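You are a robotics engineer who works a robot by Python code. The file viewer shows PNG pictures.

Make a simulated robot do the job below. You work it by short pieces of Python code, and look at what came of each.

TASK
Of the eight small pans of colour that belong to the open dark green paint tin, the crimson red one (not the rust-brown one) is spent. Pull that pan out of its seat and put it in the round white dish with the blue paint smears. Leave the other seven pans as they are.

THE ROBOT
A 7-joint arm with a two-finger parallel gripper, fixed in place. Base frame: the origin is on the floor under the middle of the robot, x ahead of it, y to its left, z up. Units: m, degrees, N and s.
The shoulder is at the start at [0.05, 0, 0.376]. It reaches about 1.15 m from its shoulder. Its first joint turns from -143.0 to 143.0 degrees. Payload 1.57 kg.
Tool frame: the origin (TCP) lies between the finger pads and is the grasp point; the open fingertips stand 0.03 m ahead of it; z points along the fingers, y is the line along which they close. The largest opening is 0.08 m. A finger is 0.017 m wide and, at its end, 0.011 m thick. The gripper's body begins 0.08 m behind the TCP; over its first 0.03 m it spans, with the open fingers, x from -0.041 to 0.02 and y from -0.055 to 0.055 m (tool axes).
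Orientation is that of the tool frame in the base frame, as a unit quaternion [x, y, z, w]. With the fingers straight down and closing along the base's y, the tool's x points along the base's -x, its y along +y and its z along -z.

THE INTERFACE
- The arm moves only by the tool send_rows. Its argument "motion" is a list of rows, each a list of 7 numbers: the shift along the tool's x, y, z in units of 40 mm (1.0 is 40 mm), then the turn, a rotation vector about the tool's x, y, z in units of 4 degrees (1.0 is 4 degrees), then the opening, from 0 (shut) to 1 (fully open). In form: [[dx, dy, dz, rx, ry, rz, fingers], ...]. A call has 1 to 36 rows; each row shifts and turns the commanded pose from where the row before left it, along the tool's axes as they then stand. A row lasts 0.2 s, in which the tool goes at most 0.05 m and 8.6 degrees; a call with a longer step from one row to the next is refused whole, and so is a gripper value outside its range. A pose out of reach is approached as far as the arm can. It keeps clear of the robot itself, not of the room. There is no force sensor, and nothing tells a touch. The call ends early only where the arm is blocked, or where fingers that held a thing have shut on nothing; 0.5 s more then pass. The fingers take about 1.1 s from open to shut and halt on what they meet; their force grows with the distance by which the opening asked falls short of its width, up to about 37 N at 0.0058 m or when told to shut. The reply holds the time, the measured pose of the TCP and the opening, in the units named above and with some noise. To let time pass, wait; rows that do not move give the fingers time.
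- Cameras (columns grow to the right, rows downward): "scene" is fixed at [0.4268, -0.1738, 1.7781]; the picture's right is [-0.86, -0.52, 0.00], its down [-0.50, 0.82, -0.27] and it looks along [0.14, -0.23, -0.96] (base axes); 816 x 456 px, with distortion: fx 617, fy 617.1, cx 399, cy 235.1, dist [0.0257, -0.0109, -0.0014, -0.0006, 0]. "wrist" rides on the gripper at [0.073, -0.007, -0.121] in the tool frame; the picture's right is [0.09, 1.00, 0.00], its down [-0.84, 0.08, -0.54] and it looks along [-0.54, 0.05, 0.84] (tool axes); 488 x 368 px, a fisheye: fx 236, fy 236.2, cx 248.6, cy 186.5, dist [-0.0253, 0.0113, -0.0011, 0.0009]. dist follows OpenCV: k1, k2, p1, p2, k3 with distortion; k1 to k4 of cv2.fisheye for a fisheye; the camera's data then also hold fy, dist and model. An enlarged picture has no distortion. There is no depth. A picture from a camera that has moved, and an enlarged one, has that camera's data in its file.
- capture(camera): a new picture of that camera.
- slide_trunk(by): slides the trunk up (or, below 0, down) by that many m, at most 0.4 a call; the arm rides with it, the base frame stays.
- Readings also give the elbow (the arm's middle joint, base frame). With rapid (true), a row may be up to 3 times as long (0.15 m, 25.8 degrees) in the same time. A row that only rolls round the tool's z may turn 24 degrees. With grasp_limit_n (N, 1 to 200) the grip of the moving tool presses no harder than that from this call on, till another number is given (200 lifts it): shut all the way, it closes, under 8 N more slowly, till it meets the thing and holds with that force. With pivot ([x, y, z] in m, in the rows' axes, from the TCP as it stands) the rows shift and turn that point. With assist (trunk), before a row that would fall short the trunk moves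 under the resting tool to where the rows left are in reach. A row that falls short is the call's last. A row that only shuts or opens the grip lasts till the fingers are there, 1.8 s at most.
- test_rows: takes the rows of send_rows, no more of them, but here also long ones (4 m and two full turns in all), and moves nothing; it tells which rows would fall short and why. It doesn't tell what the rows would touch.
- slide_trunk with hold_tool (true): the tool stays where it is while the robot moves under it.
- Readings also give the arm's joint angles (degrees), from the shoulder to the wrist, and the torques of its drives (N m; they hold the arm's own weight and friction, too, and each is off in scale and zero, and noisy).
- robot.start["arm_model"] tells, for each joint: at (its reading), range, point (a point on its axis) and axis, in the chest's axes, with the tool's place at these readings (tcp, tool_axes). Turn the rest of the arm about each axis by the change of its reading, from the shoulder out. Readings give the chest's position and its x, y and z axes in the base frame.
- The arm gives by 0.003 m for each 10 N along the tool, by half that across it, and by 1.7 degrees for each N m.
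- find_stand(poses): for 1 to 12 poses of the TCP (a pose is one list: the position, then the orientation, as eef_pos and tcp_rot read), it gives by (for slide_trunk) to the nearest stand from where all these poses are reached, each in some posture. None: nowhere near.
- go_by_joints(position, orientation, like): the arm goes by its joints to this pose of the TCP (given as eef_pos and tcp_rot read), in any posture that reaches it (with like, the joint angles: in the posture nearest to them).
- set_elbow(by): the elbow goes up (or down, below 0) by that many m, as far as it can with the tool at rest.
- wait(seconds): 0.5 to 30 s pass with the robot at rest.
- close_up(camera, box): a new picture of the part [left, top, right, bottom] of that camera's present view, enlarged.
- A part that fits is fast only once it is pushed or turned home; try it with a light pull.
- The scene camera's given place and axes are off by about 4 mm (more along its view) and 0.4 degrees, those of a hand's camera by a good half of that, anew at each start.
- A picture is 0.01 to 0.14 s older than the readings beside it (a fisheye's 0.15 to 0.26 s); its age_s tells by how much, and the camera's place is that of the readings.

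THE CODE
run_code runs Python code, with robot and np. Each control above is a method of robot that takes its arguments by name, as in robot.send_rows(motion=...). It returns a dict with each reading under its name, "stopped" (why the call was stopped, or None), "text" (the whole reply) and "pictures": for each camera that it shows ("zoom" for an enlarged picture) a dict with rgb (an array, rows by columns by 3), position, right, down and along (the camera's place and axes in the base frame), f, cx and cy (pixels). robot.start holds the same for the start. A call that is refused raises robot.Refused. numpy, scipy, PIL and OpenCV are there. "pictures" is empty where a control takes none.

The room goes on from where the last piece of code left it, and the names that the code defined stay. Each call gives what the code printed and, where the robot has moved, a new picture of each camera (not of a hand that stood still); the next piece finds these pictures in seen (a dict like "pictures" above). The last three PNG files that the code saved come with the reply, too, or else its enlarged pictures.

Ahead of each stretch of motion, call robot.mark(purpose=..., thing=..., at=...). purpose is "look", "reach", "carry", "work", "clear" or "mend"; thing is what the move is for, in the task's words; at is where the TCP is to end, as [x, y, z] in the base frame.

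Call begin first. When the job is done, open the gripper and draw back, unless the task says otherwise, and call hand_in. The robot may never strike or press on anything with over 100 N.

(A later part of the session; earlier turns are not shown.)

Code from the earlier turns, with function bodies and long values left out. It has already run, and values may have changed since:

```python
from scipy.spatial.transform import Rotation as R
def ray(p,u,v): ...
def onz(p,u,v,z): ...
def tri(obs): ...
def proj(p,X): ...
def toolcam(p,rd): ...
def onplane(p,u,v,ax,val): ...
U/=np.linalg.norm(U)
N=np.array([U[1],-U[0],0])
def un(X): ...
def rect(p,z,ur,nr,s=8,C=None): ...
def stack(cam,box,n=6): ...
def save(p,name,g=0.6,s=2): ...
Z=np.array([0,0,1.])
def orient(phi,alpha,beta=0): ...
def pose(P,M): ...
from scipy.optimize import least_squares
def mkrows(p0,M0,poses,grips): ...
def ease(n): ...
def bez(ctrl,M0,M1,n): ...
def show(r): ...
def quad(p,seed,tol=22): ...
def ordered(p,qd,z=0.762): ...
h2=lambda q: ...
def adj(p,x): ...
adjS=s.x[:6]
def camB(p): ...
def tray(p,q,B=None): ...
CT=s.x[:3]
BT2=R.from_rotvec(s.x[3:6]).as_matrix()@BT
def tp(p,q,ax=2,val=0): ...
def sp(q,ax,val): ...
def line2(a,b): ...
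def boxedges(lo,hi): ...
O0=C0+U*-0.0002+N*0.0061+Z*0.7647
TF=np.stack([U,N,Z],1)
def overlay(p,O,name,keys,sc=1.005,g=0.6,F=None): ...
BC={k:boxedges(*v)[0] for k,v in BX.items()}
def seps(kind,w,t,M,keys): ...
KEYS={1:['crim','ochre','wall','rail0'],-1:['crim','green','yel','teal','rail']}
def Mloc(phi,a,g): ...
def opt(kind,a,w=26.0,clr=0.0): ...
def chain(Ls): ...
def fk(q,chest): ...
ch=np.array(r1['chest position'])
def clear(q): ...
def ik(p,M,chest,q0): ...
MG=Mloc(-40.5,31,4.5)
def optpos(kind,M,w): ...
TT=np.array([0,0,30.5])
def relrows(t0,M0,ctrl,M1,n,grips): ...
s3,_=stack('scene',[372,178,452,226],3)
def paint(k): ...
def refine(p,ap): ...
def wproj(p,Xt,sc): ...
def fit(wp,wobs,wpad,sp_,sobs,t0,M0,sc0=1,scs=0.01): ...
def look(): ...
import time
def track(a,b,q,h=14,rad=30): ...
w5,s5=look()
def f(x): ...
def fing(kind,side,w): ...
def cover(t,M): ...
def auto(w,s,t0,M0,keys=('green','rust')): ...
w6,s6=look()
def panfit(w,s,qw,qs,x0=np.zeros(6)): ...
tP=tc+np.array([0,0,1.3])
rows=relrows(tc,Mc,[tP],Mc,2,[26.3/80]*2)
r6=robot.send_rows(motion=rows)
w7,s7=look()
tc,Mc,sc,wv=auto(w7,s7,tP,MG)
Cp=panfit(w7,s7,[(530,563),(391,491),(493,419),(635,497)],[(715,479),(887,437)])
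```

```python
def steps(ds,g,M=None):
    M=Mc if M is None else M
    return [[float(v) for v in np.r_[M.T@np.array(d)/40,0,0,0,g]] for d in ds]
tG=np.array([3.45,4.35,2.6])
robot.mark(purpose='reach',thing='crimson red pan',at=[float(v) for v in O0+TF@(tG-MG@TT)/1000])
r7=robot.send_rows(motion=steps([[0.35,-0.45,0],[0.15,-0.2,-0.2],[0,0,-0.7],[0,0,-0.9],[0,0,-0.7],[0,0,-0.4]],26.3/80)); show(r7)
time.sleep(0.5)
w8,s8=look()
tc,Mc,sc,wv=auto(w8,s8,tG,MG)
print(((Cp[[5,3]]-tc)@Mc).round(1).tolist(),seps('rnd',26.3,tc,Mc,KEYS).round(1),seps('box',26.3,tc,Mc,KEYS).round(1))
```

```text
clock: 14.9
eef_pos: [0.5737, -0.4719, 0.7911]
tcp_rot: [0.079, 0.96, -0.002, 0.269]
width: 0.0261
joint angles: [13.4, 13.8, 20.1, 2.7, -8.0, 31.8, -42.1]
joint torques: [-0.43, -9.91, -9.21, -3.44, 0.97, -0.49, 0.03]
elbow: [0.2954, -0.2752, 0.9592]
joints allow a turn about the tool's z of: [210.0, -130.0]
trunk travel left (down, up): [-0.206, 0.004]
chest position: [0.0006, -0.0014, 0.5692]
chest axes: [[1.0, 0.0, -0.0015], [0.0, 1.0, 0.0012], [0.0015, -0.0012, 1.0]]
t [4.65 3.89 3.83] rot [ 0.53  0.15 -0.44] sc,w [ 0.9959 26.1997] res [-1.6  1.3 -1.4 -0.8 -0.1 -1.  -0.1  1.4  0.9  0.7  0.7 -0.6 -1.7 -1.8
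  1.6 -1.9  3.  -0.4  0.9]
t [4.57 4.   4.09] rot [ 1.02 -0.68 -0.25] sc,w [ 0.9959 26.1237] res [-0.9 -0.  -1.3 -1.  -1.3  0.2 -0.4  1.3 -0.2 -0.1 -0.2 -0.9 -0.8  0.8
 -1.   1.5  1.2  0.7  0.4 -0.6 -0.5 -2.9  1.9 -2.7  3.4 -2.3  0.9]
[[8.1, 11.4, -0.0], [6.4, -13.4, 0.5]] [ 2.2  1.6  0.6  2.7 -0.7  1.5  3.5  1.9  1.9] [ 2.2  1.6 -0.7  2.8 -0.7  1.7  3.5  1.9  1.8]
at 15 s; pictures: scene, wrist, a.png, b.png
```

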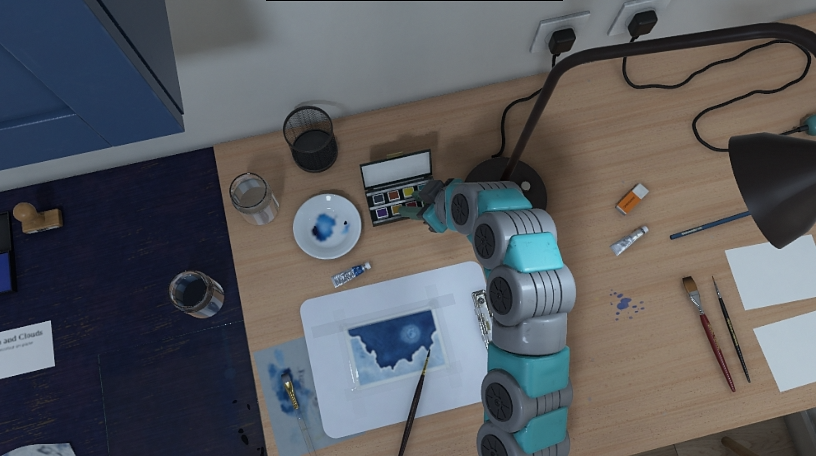

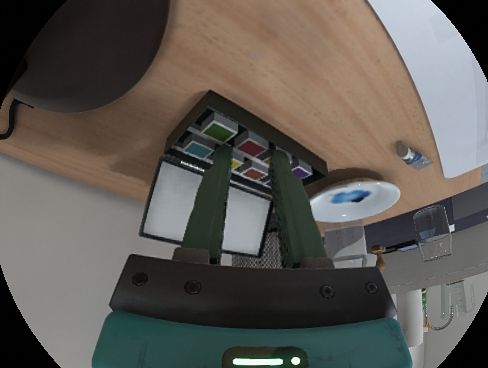

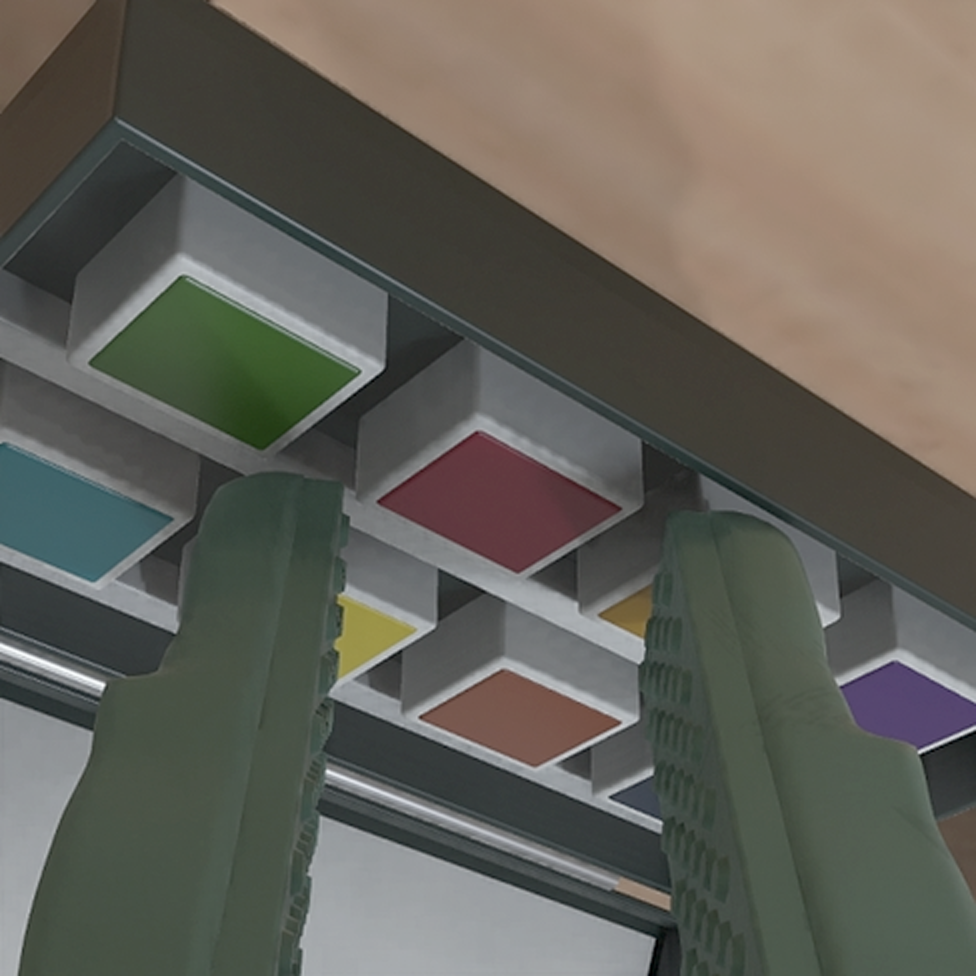

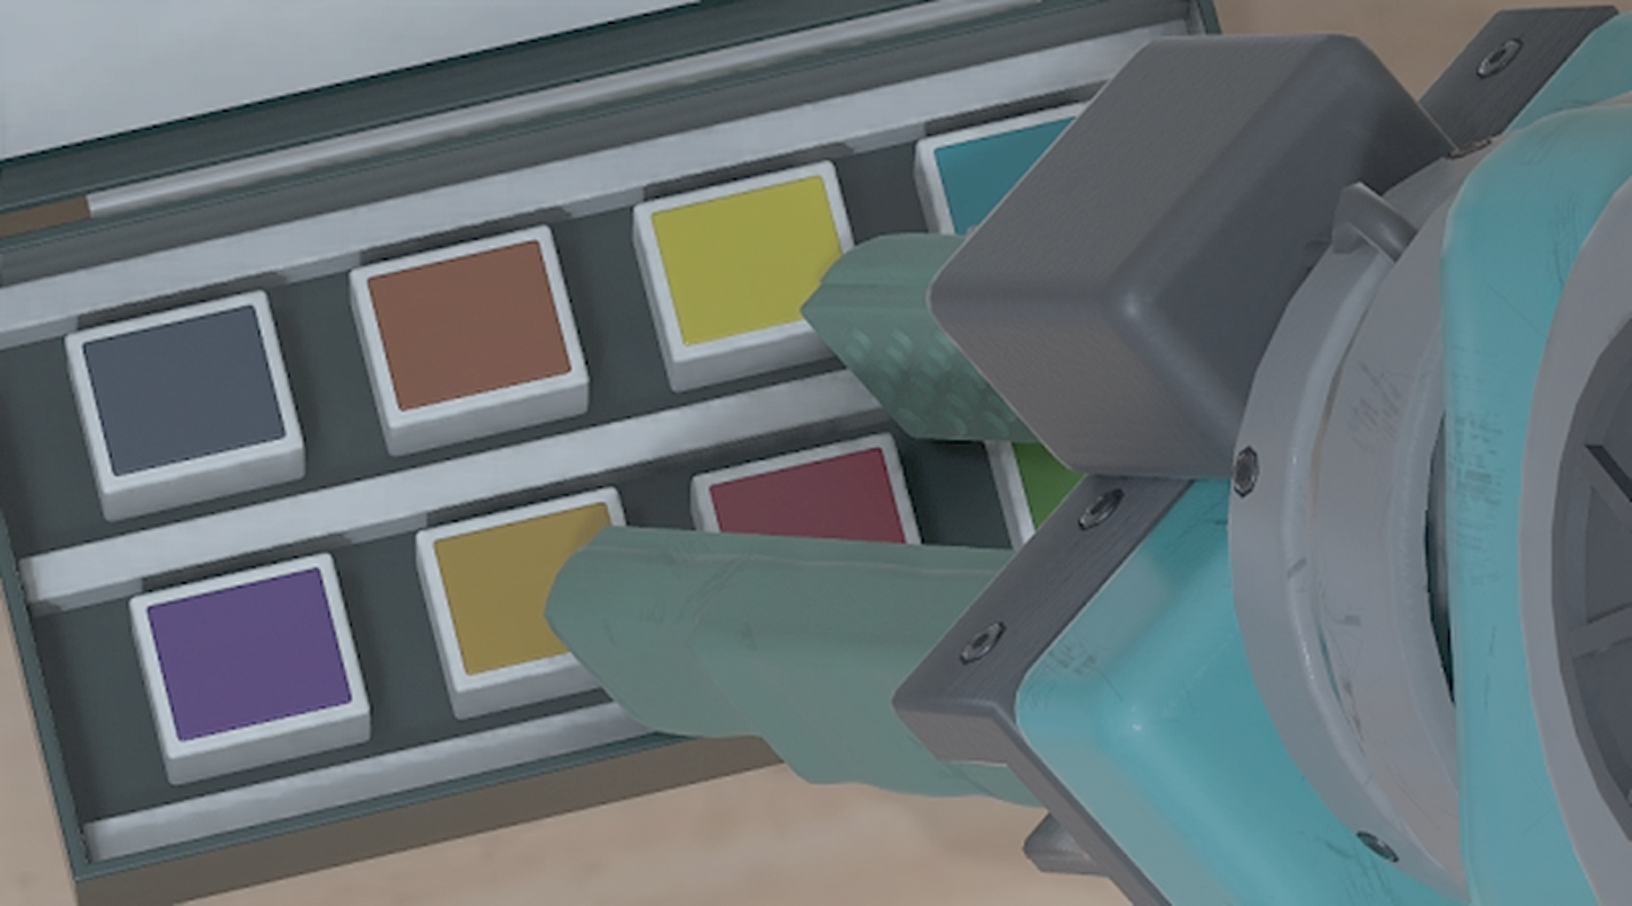

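```python
O00=O0.copy()
def tinshift(s):
    global O0
    sA=adj(s,adjS); D=[]
    for k in('rust','dark','purple'):
        q0=proj(sA,O0+paint(k)@TF.T/1000)
        a=refine(s,refine(s,q0)); b=refine(s3,refine(s3,proj(sA,O00+paint(k)@TF.T/1000)))
        D.append(np.mean([onz(sA,*x,0.765)-onz(sA,*y,0.765) for x,y in zip(a,b)],0))
    print('tin shift',(np.array(D)@TF*1000).round(2).tolist()); O0=O00+D[0]
w8,s8=look(); tinshift(s8)
tc,Mc,sc,wv=auto(w8,s8,tG,MG)
Cp=panfit(w8,s8,[(517,574),(376,502),(478,430),(622,508)],[(709,488),(882,446)])
print(seps('rnd',26.3,tc,Mc,KEYS).round(1),seps('box',26.3,tc,Mc,KEYS).round(1))
t8,M8=tc.copy(),Mc.copy()
```

```text
tin shift [[-0.0, -0.15, 0.0], [-0.0, -0.16, 0.0], [-0.02, -0.16, 0.0]]
t [4.68 4.03 3.81] rot [ 0.54  0.04 -0.34] sc,w [ 0.9959 26.2228] res [-1.3  1.1 -1.4 -0.7 -0.1 -0.9  0.   1.3  0.8  0.7  0.8 -0.6 -1.6 -1.7
  1.5 -1.6  2.8 -0.4  0.9]
t [4.62 4.12 4.04] rot [ 0.88 -0.64 -0.18] sc,w [ 0.9959 26.1649] res [-0.8 -0.  -1.3 -0.8 -1.1  0.1 -0.2  1.1 -0.3 -0.2 -0.2 -0.8 -0.6  0.7
 -0.6  1.3  1.   0.7  0.6 -0.6 -0.7 -2.6  1.7 -2.3  3.2 -1.9  0.9]
[ 0.7515 -0.5867 -0.2651] [-0.0147  0.1069 -0.4327] [ 1.6 -0.7  0.8 -0.6 -0.2  0.   1.3 -0.   0.6 -2.   0.8 -1.6]
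[ -9.5   8.  -10. ] [ -8.7   7.5 -10.2] tool [ 11.7 -13.1   9.2]
[-9.5  8.   0. ] [-8.7  7.5 -0.2] tool [  6.5 -12.8   0.7]
[  9.5  -8.  -10. ] [ 10.2  -8.7 -10.3] tool [13.6 11.7  8.8]
[ 9.5 -8.   0. ] [10.2 -8.7 -0.3] tool [ 8.4 11.9  0.3]
[ 2.1  1.5  0.7  2.7 -0.6  1.6  3.4  1.8  1.8] [ 2.1  1.5 -0.6  2.8 -0.6  1.8  3.4  1.8  1.7]
at 15 s; pictures: a.png, b.png
```

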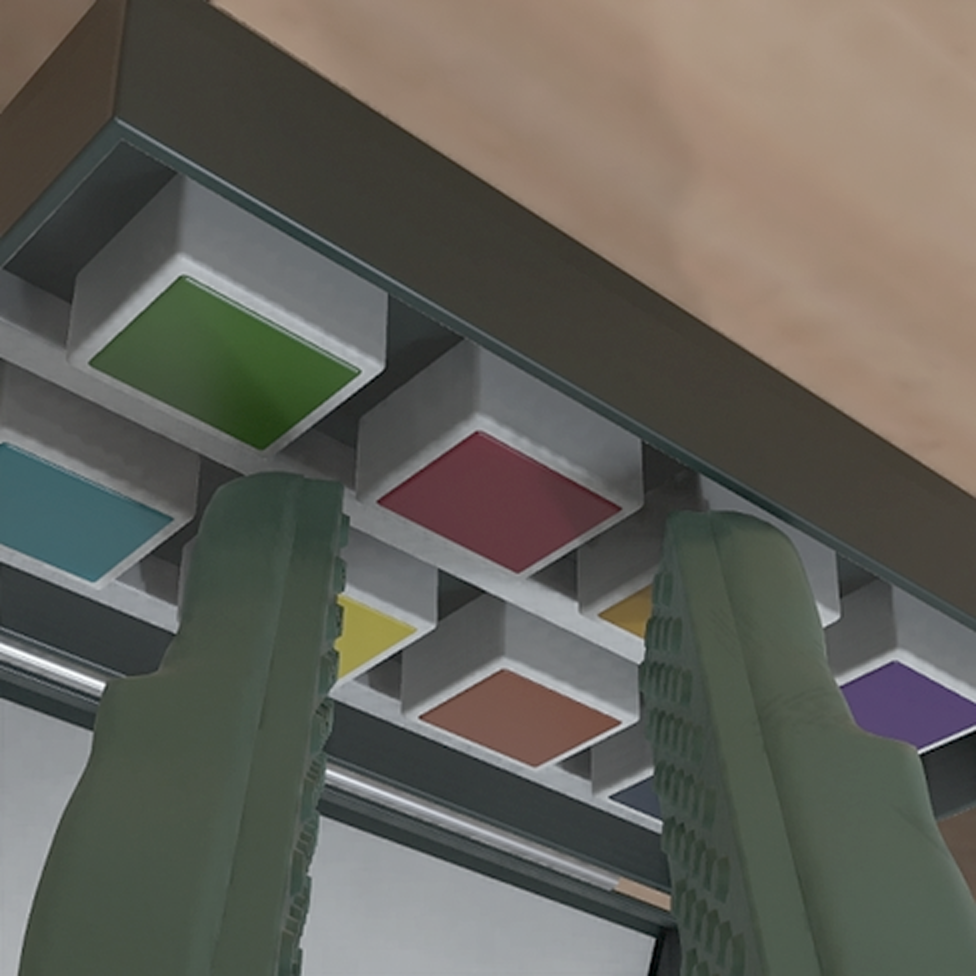

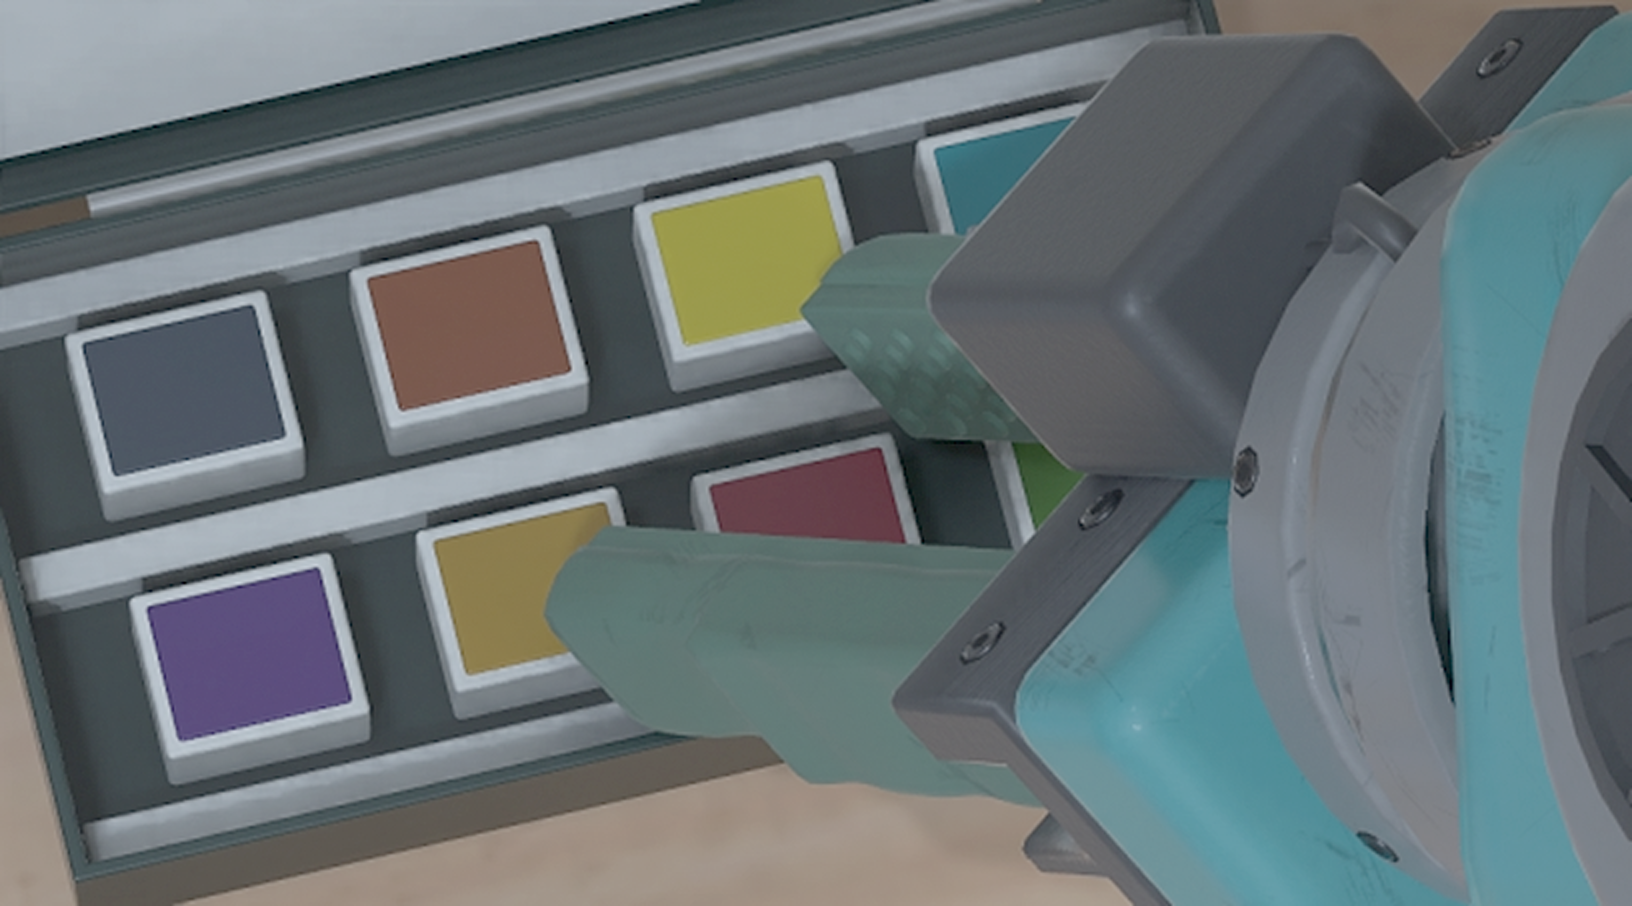

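```python
def auto2(w,s,t0,keys=('green','rust')):
    import io,contextlib
    with contextlib.redirect_stdout(io.StringIO()): t,M,sc,wv=auto(w,s,t0,MG,keys)
    ds,_=track(s5,s,(902,357),h=18)
    so=[(a,b,np.array(q)+ds) for a,b,q in[(-1,-1,(808,307.5)),(1,-1,(919,433.5)),(-1,1,(610,521))]]
    wo=[(paint(k),refine(w,refine(w,wproj(w,(paint(k)-t)@M,sc)))) for k in keys]
    return fit(w,wo,[(-1,(343,481)),(1,(667,511))],s,so,t0,MG,0.995,0.02)
tc,Mc,sc,wv=auto2(w8,s8,tG)
r8=robot.send_rows(motion=steps([[-0.4,0.15,-0.3],[-0.35,0.1,-0.5],[-0.25,0.05,-0.5],[-0.05,0,-0.35]],26.3/80)); show(r8)
time.sleep(0.6)
w9,s9=look(); tinshift(s9)
tc,Mc,sc,wv=auto2(w9,s9,tG)
print(seps('rnd',26.3,tc,Mc,KEYS).round(1),seps('box',26.3,tc,Mc,KEYS).round(1))
```

```text
t [4.71 4.05 4.13] rot [ 1.08 -0.34 -0.05] sc,w [ 1.0034 26.0776] res [-0.5 -0.2  0.1 -0.6 -0.9  0.4 -1.2  1.  -0.1  0.   0.3 -0.8 -0.9  0.5
 -1.2  1.1  1.4  0.7  0.2 -0.6 -0.9 -2.7  2.1 -1.7  1.8 -1.8  0.4]
clock: 16.0
eef_pos: [0.5731, -0.4747, 0.7891]
tcp_rot: [0.079, 0.96, -0.002, 0.269]
width: 0.0261
joint angles: [13.4, 13.9, 20.2, 2.7, -7.9, 31.8, -42.3]
joint torques: [-0.98, -9.33, -9.08, -3.32, 0.97, -0.46, -0.04]
elbow: [0.2962, -0.2787, 0.9585]
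joints allow a turn about the tool's z of: [210.0, -130.0]
trunk travel left (down, up): [-0.206, 0.004]
chest position: [0.0005, -0.0013, 0.5693]
chest axes: [[1.0, 0.0, -0.0014], [0.0, 1.0, 0.0011], [0.0014, -0.0011, 1.0]]
tin shift [[0.01, -0.22, 0.0], [0.0, -0.23, 0.0], [-0.01, -0.22, 0.0]]
t [3.11 5.09 1.91] rot [ 0.62 -0.2   0.21] sc,w [ 1.0002 26.2696] res [-0.4  0.  -0.3  0.1  0.2 -0.6 -1.2  1.   0.2  0.   0.6 -0.3 -0.6  0.2
 -0.9  0.3  0.7  0.7  0.9 -0.6 -1.2 -1.7  1.2 -0.7  1.6 -1.1  0.3]
[ 0.3 -0.1  0.8  0.8  1.1  0.3  1.6 -0.  -0.5] [ 0.3 -0.1 -0.5  0.9  1.1  0.5  1.6 -0.  -0.5]
at 16 s; pictures: scene, wrist, a.png, b.png
```

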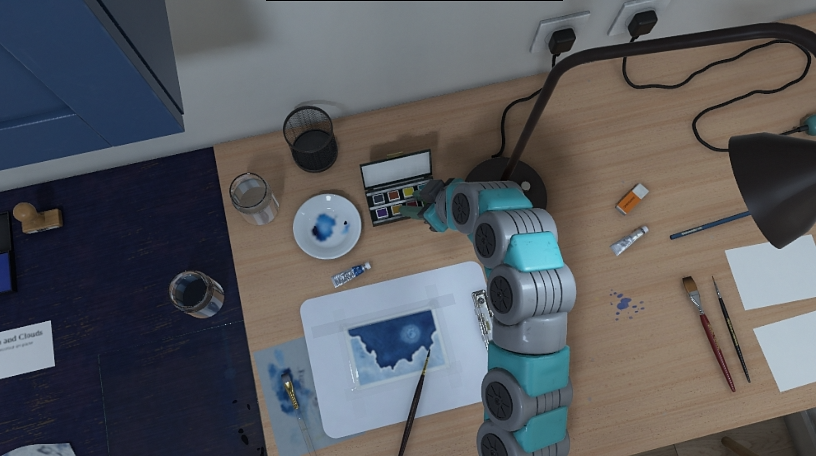

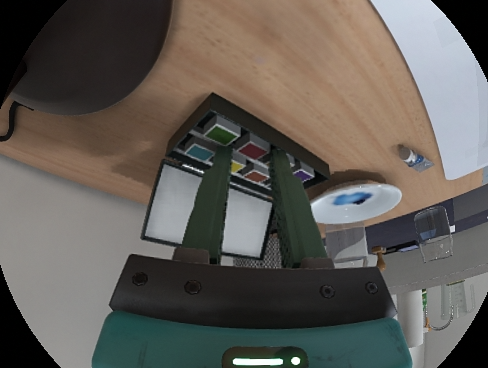

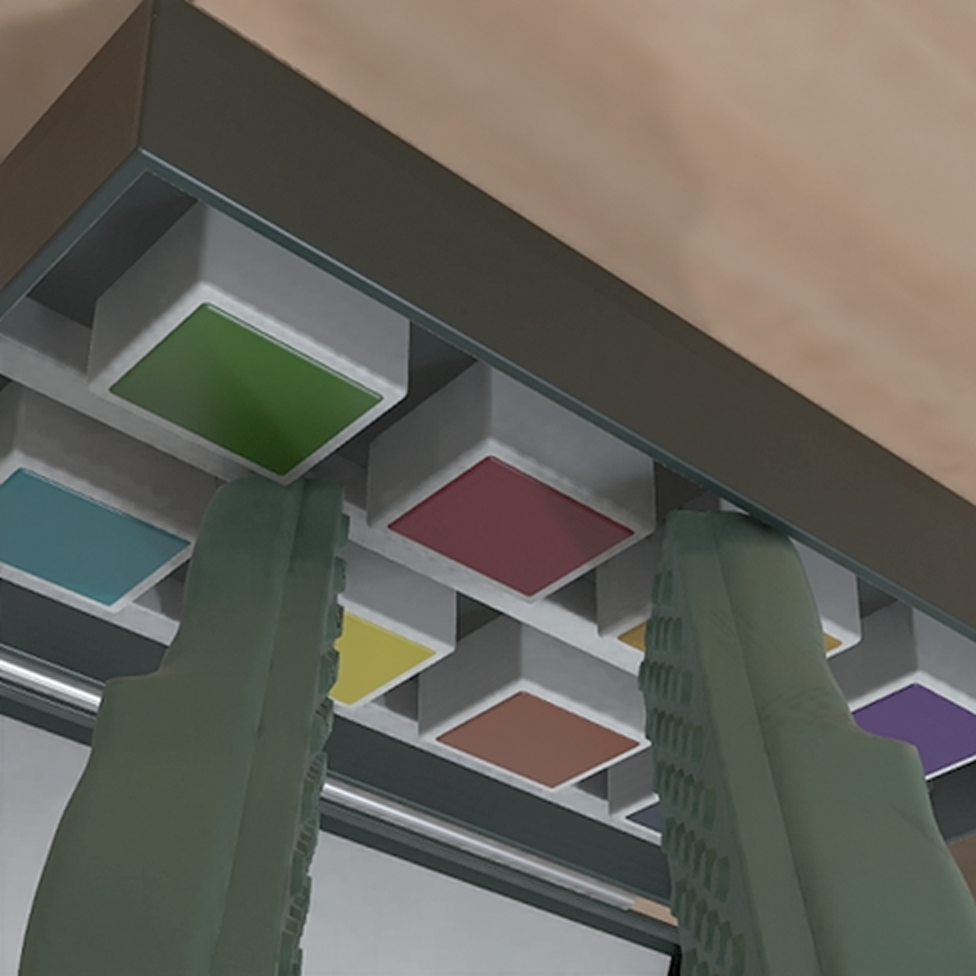

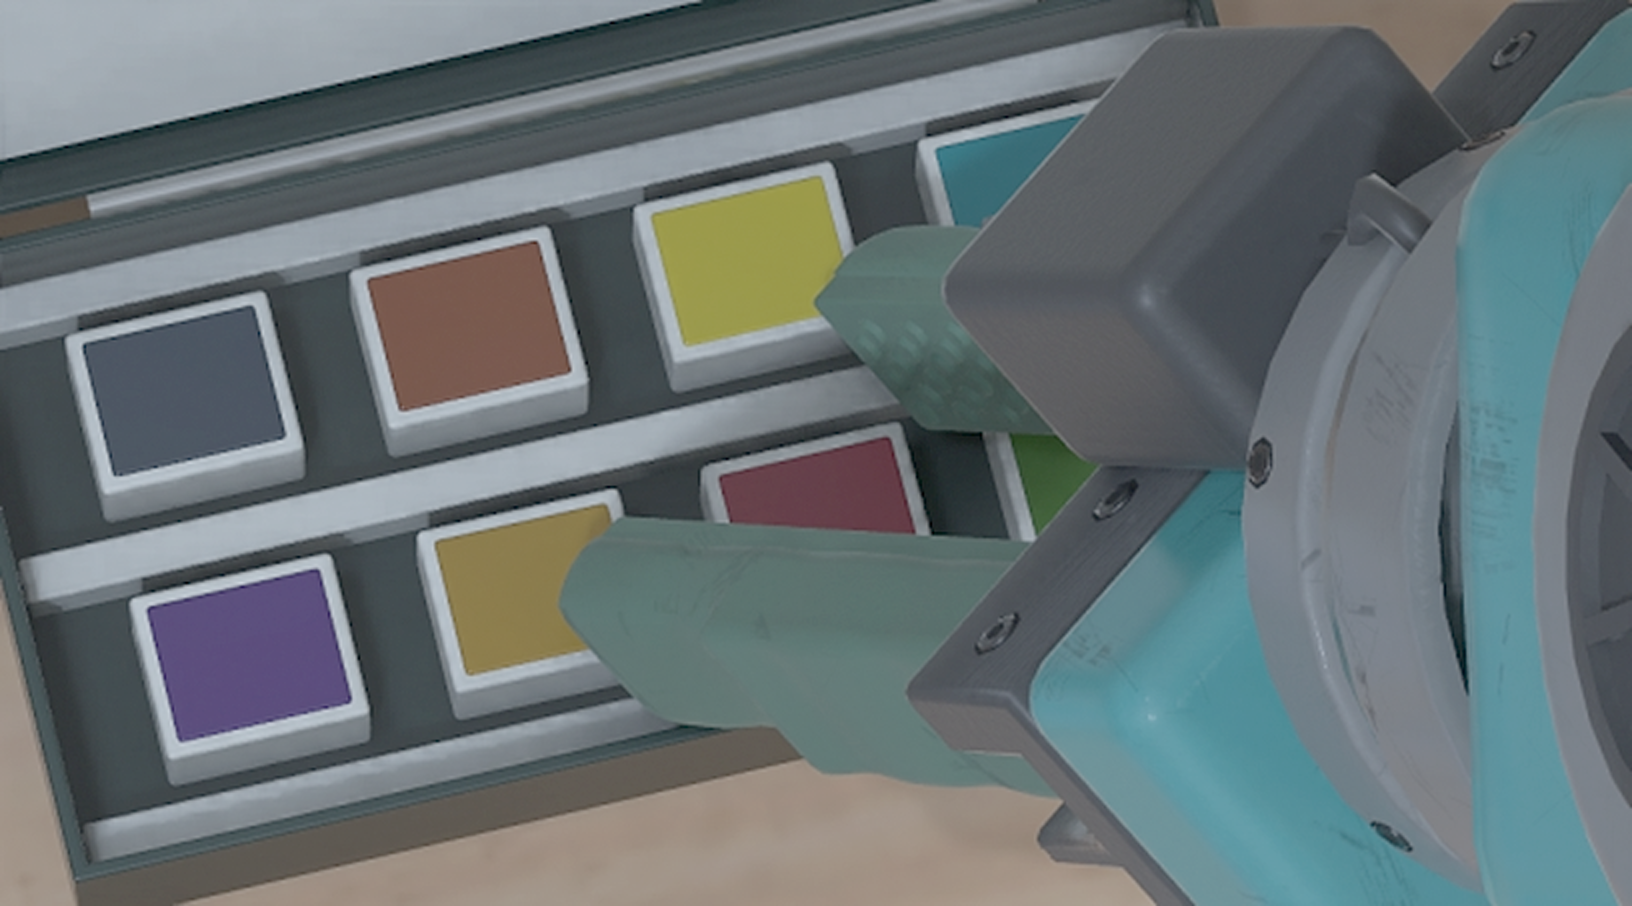

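```python
Cp=panfit(w9,s9,[(528,597),(387,526),(491,455),(635,532)],[(718,478),(891,436)])
r9=robot.send_rows(motion=[[0,0,0,0,0,0,0]],grasp_limit_n=4); show(r9)
time.sleep(0.3)
w10,s10=look()
```

```text
[-0.0291 -0.1737  0.0623] [ 0.2405  0.2252 -0.086 ] [ 0.2 -0.1  0.2  0.  -0.4  0.1  0.2 -0.1 -0.1 -0.5  0.2  0.3]
[ -9.5   8.  -10. ] [-9.6  7.9 -9.9] tool [ 10.3 -12.3   7. ]
[-9.5  8.   0. ] [-9.5  7.8  0.1] tool [  5.2 -11.9  -1.5]
[  9.5  -8.  -10. ] [  9.4  -8.1 -10. ] tool [12.3 12.5  7. ]
[ 9.5 -8.   0. ] [ 9.5 -8.2 -0. ] tool [ 7.2 12.9 -1.6]
clock: 16.9
eef_pos: [0.5733, -0.4748, 0.7893]
tcp_rot: [0.079, 0.96, -0.002, 0.269]
width: 0.0242
joint angles: [13.4, 13.9, 20.2, 2.6, -7.8, 31.9, -42.3]
joint torques: [-0.7, -8.22, -8.07, -1.29, 0.88, 0.42, -0.08]
elbow: [0.295, -0.2768, 0.9586]
joints allow a turn about the tool's z of: [210.0, -130.0]
trunk travel left (down, up): [-0.206, 0.004]
chest position: [0.0005, -0.0013, 0.5693]
chest axes: [[1.0, 0.0, -0.0014], [0.0, 1.0, 0.0011], [0.0014, -0.0011, 1.0]]
at 17 s; pictures: scene, wrist, a.png, b.png
```

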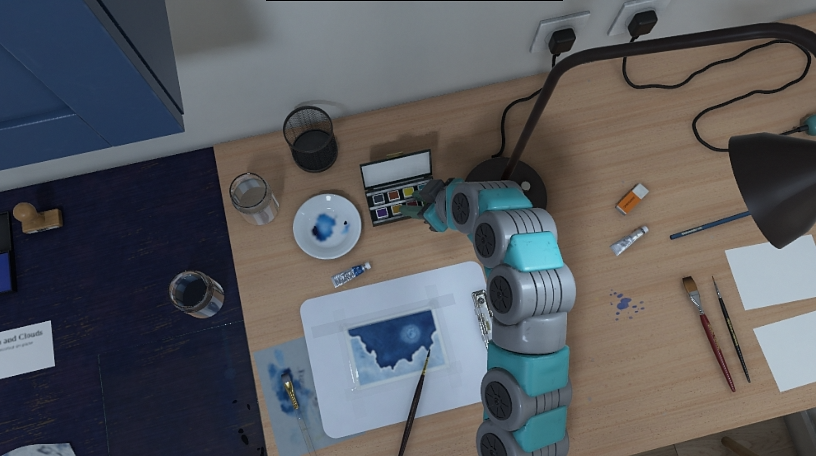

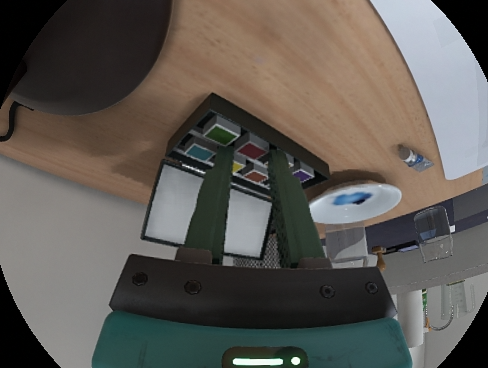

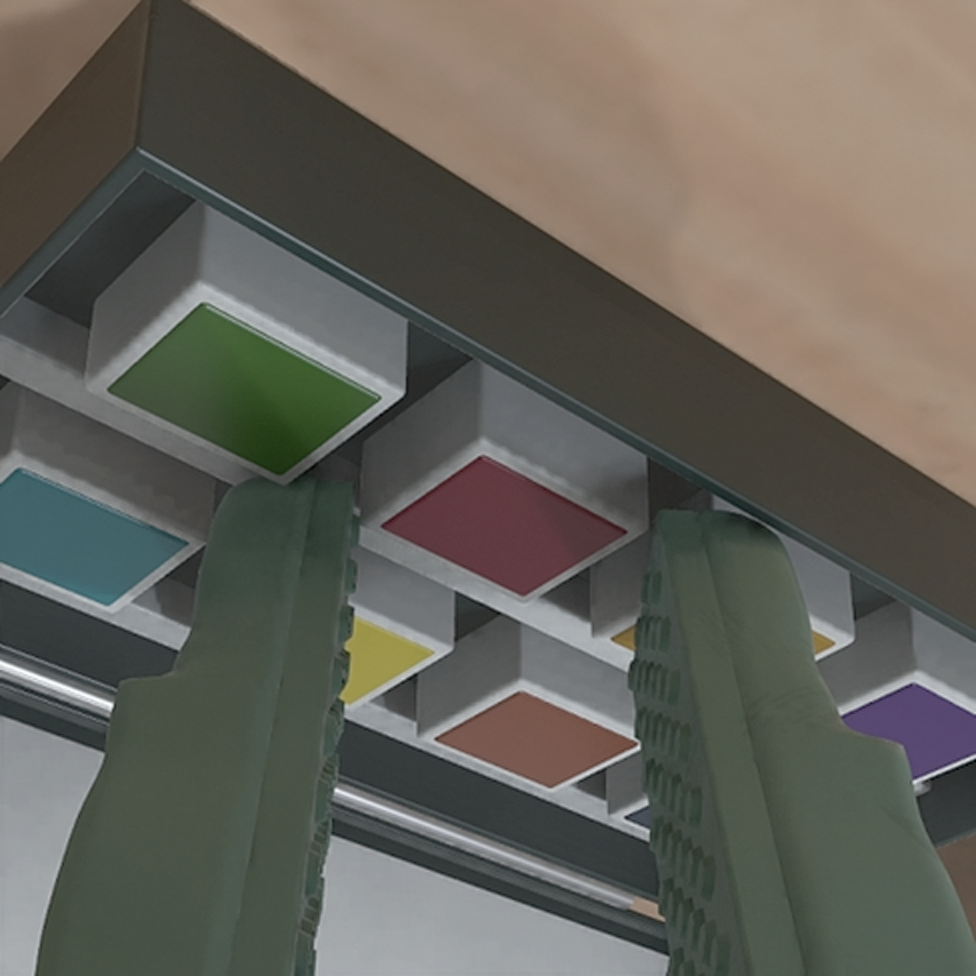

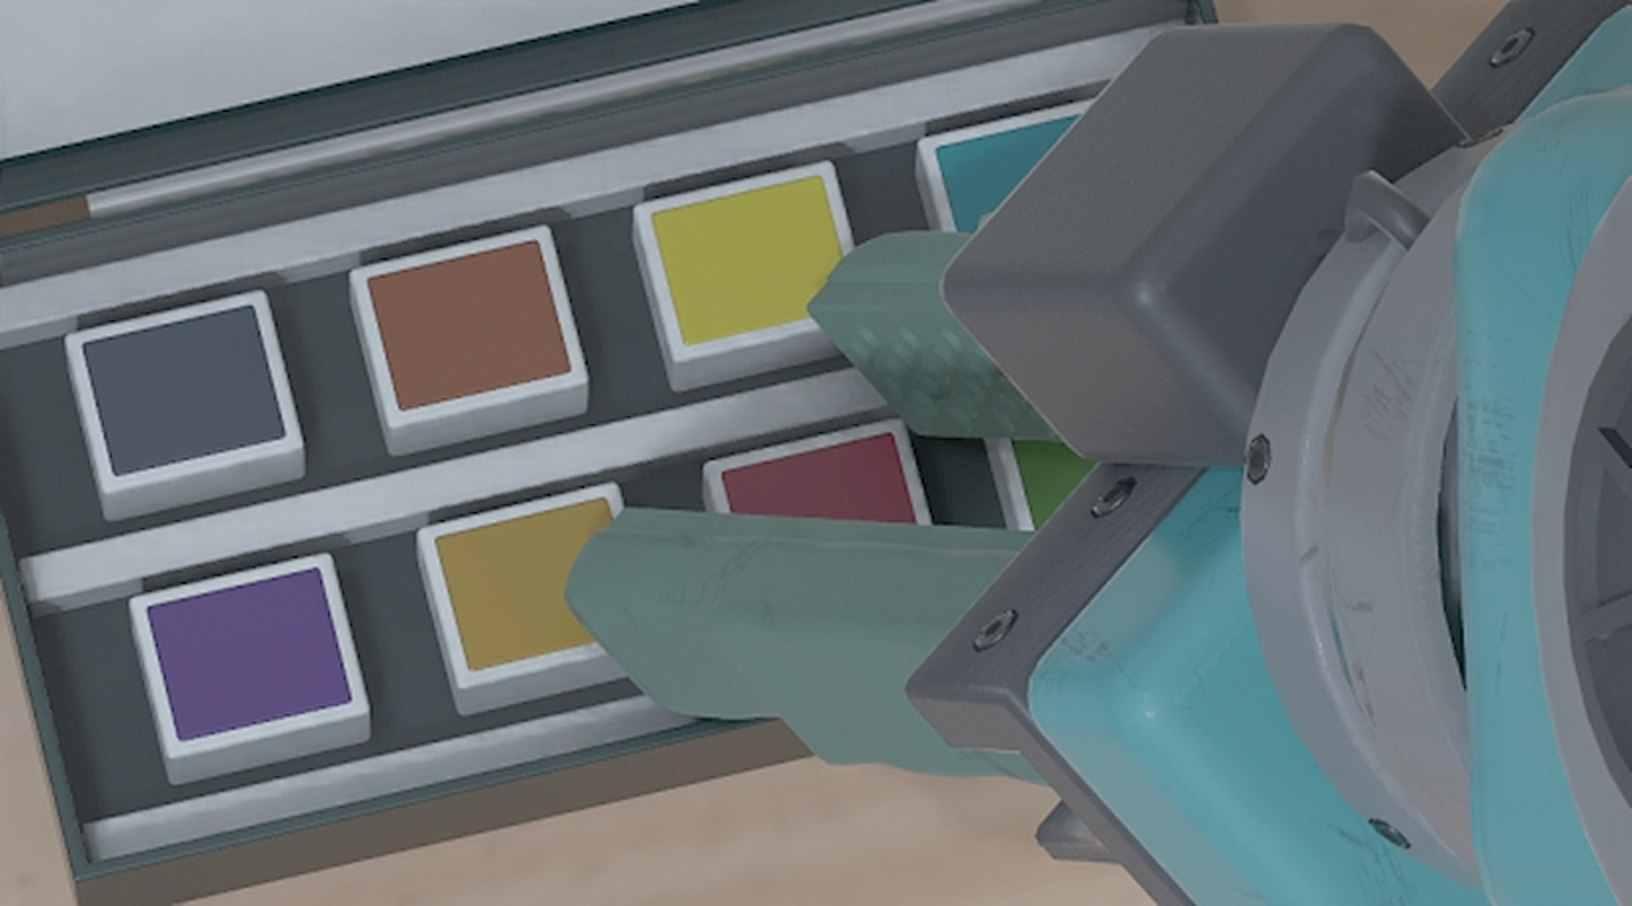

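```python
wd,_=stack('wrist',[302,152,406,256],2); sd,_=stack('scene',[275,188,385,264],2)
save(wd,'a.png',0.9);save(sd,'b.png',0.8,2)
```

```text
at 17 s; pictures: a.png, b.png
```

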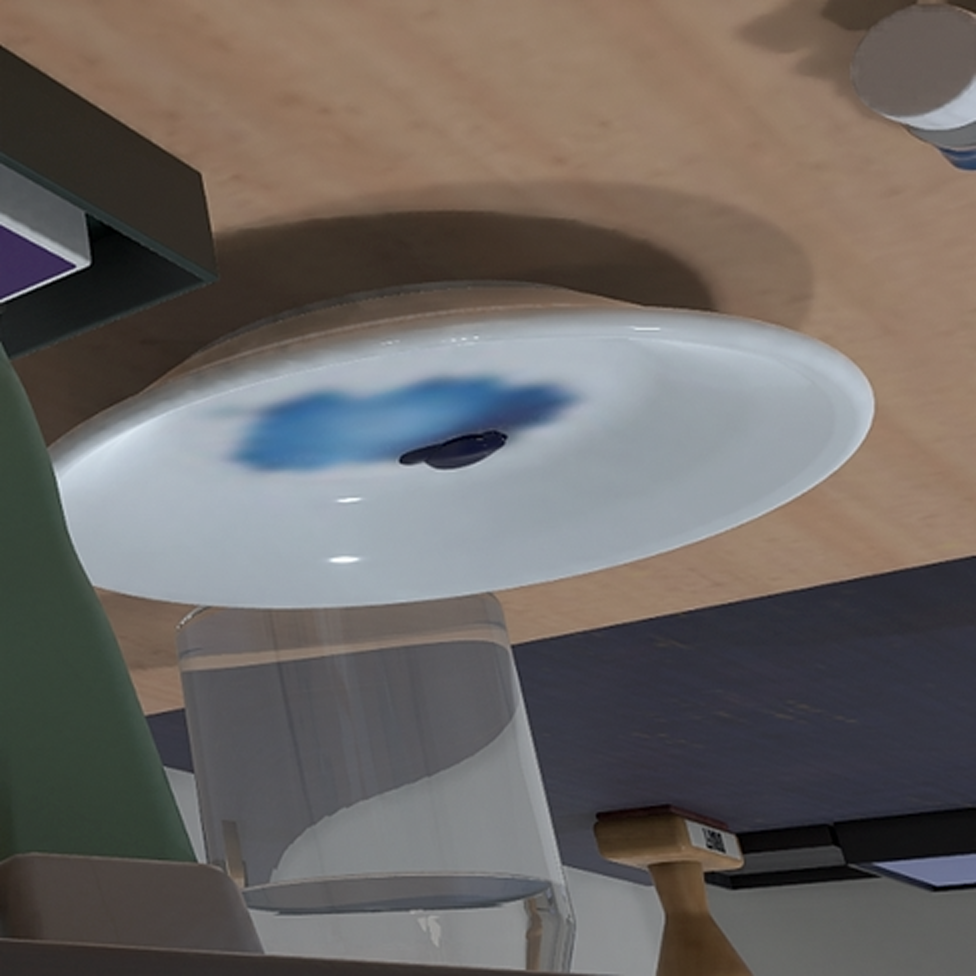

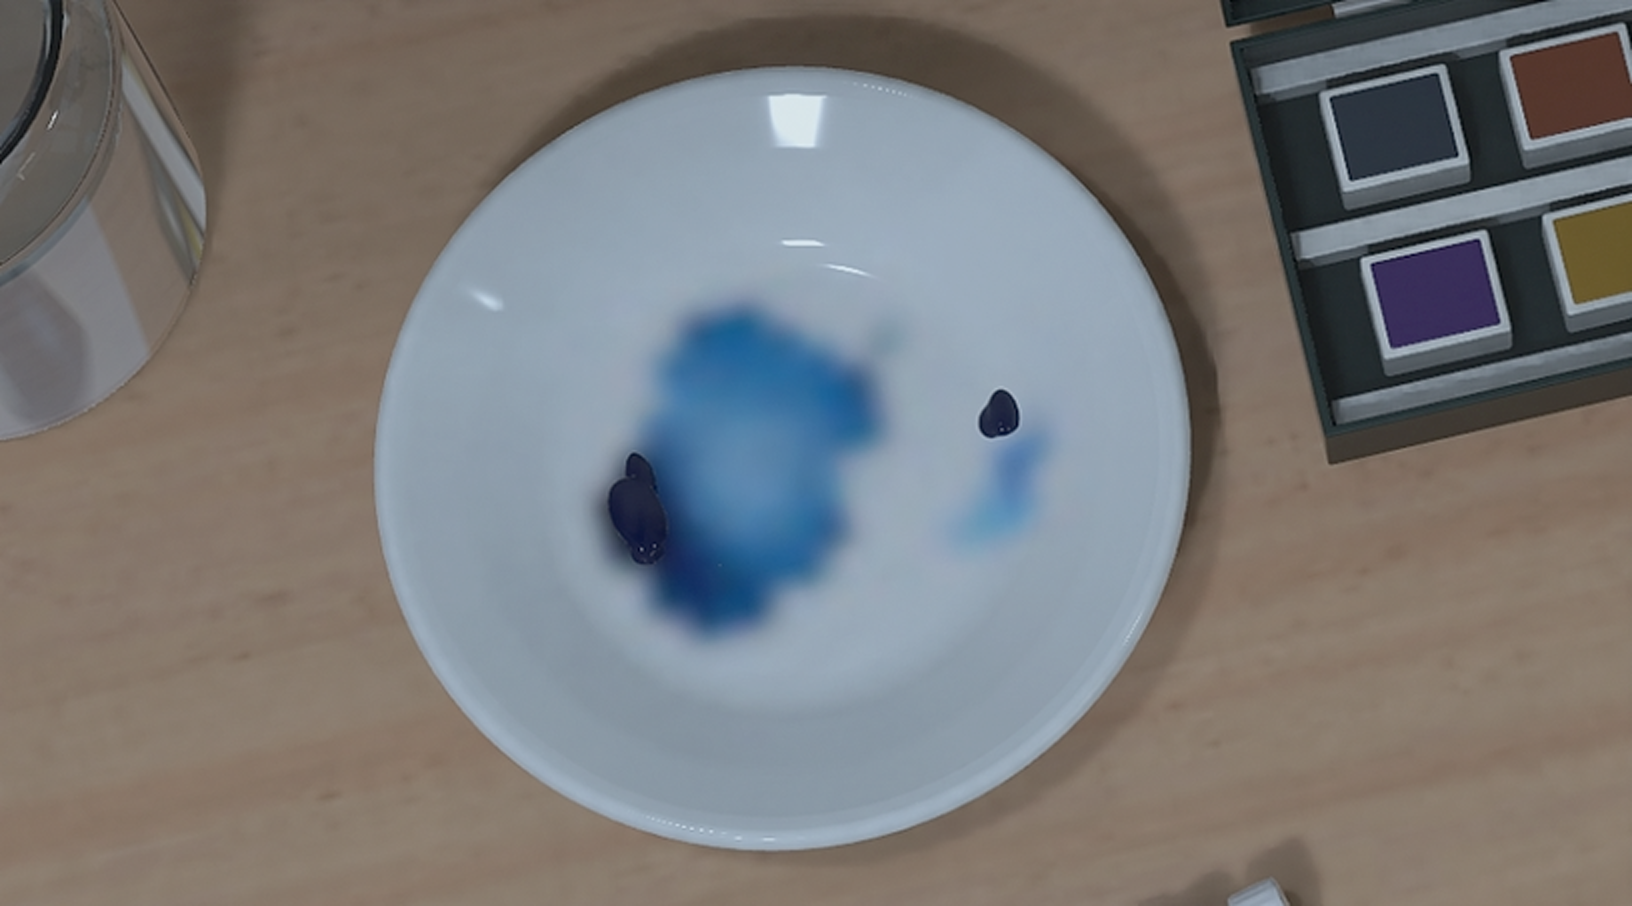

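```python
def wcam(p,t,M):
    q=dict(p); q['position']=O0+TF@(t+M@(CT*sc))/1000; B=TF@M@BT2; q['right'],q['down'],q['along']=B.T; return q
loc=lambda X:(np.array(X)-O0)@TF*1000
wdA=wcam(wd,tc,Mc); sdA=adj(sd,adjS)
for a,b in[((399,460),(635,454)),((508,437),(648,563)),((235,412),(885,338)),((218,280),(1324,432))]:
    X,e=tri([(wdA,*h2(a)),(sdA,*h2(b))]); print(loc(X).round(1),np.round(np.array(e)*1000,1))
for z in(4,7,10,13):
    Ps=np.array([loc(onz(sdA,*h2(q),O0[2]+z/1000))[:2] for q in[(374,470),(1191,440),(795,66),(770,850)]]); c=Ps.mean(0)
    Pw=np.array([loc(onz(wdA,*h2(q),O0[2]+z/1000))[:2] for q in[(874,403),(270,607),(640,559)]])
    print(z,c.round(1),np.linalg.norm(Ps-c,axis=1).round(1),np.linalg.norm(Pw-c,axis=1).round(1))
pn=np.array(r9['eef_pos']); Mn=R.from_quat(r9['tcp_rot']).as_matrix()
for yaw in(0,10,20,30,40):
    Ry=R.from_euler('z',-yaw,degrees=True).as_matrix(); M=Ry@Mn
    G=pn+Mn@np.array([0.006,0,0.029]); p=G+U*0.146+N*-0.003+Z*0.004-M@np.array([0.006,0,0.029])
    q,c=ik(p,M,ch,r9['joint angles']); q2,c2=ik(p+Z*0.035,M,ch,r9['joint angles']); print(yaw,q.round(1),round(c,2),clear(q),round(c2,2),clear(q2))
```

```text
[171.6   6.5  -8.8] [0.1 0.1]
[173.  -10.3  -8.1] [0. 0.]
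[132.9  14.3  -8.2] [0.6 0.6]
[ 74.1 -17.3   1.8] [0.2 0.2]
4 [150.1  -2.6] [58.4 58.4 58.7 58.3] [58.1 63.  62.2]
7 [150.   -3.5] [58.3 58.3 58.5 58.1] [57.  54.  52.9]
10 [149.8  -4.5] [58.1 58.1 58.4 57.9] [57.2 45.5 43.9]
13 [149.7  -5.4] [57.9 57.9 58.2 57.8] [58.5 37.7 35.6]
0 [  3.4  14.4  18.    2.8  -9.9  30.4 -29.5] 0.0 (108, 242) 0.0 (91, 242)
10 [ -1.9  13.3  19.2   3.8 -19.5  28.6 -17.8] 0.0 (123, 262) 0.0 (108, 262)
20 [ -5.7  12.6  19.7   4.4 -27.7  27.5  -5.4] 0.0 (132, 283) 0.0 (117, 283)
30 [-12.4  13.   21.2   3.1 -35.9  28.    4.8] 0.0 (130, 298) 0.0 (118, 298)
40 [-20.1  16.3  23.3  -2.2 -37.9  31.    8.4] 0.0 (101, 303) 0.0 (109, 303)
at 17 s; pictures: none, as the robot has not moved
```

```python
robot.mark(purpose='work',thing='crimson red pan',at=[float(v) for v in pn+Z*0.022])
dz=np.diff(np.r_[0,ease(7)])*22
r10=robot.send_rows(motion=steps([[0,0,d] for d in dz],0)); show(r10)
w11,s11=look()
```

```text
clock: 18.8
eef_pos: [0.5721, -0.4748, 0.8112]
tcp_rot: [0.078, 0.96, -0.001, 0.268]
width: 0.0242
joint angles: [18.4, 14.6, 17.4, 1.7, -3.1, 33.2, -41.1]
joint torques: [-0.56, -10.32, -7.59, -3.75, 0.99, -0.29, -0.04]
elbow: [0.2981, -0.276, 0.9658]
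joints allow a turn about the tool's z of: [210.0, -130.0]
trunk travel left (down, up): [-0.206, 0.004]
chest position: [0.0006, -0.0014, 0.5699]
chest axes: [[1.0, 0.0, -0.0016], [0.0, 1.0, 0.0012], [0.0016, -0.0012, 1.0]]
at 19 s; pictures: scene, wrist, a.png, b.png
```

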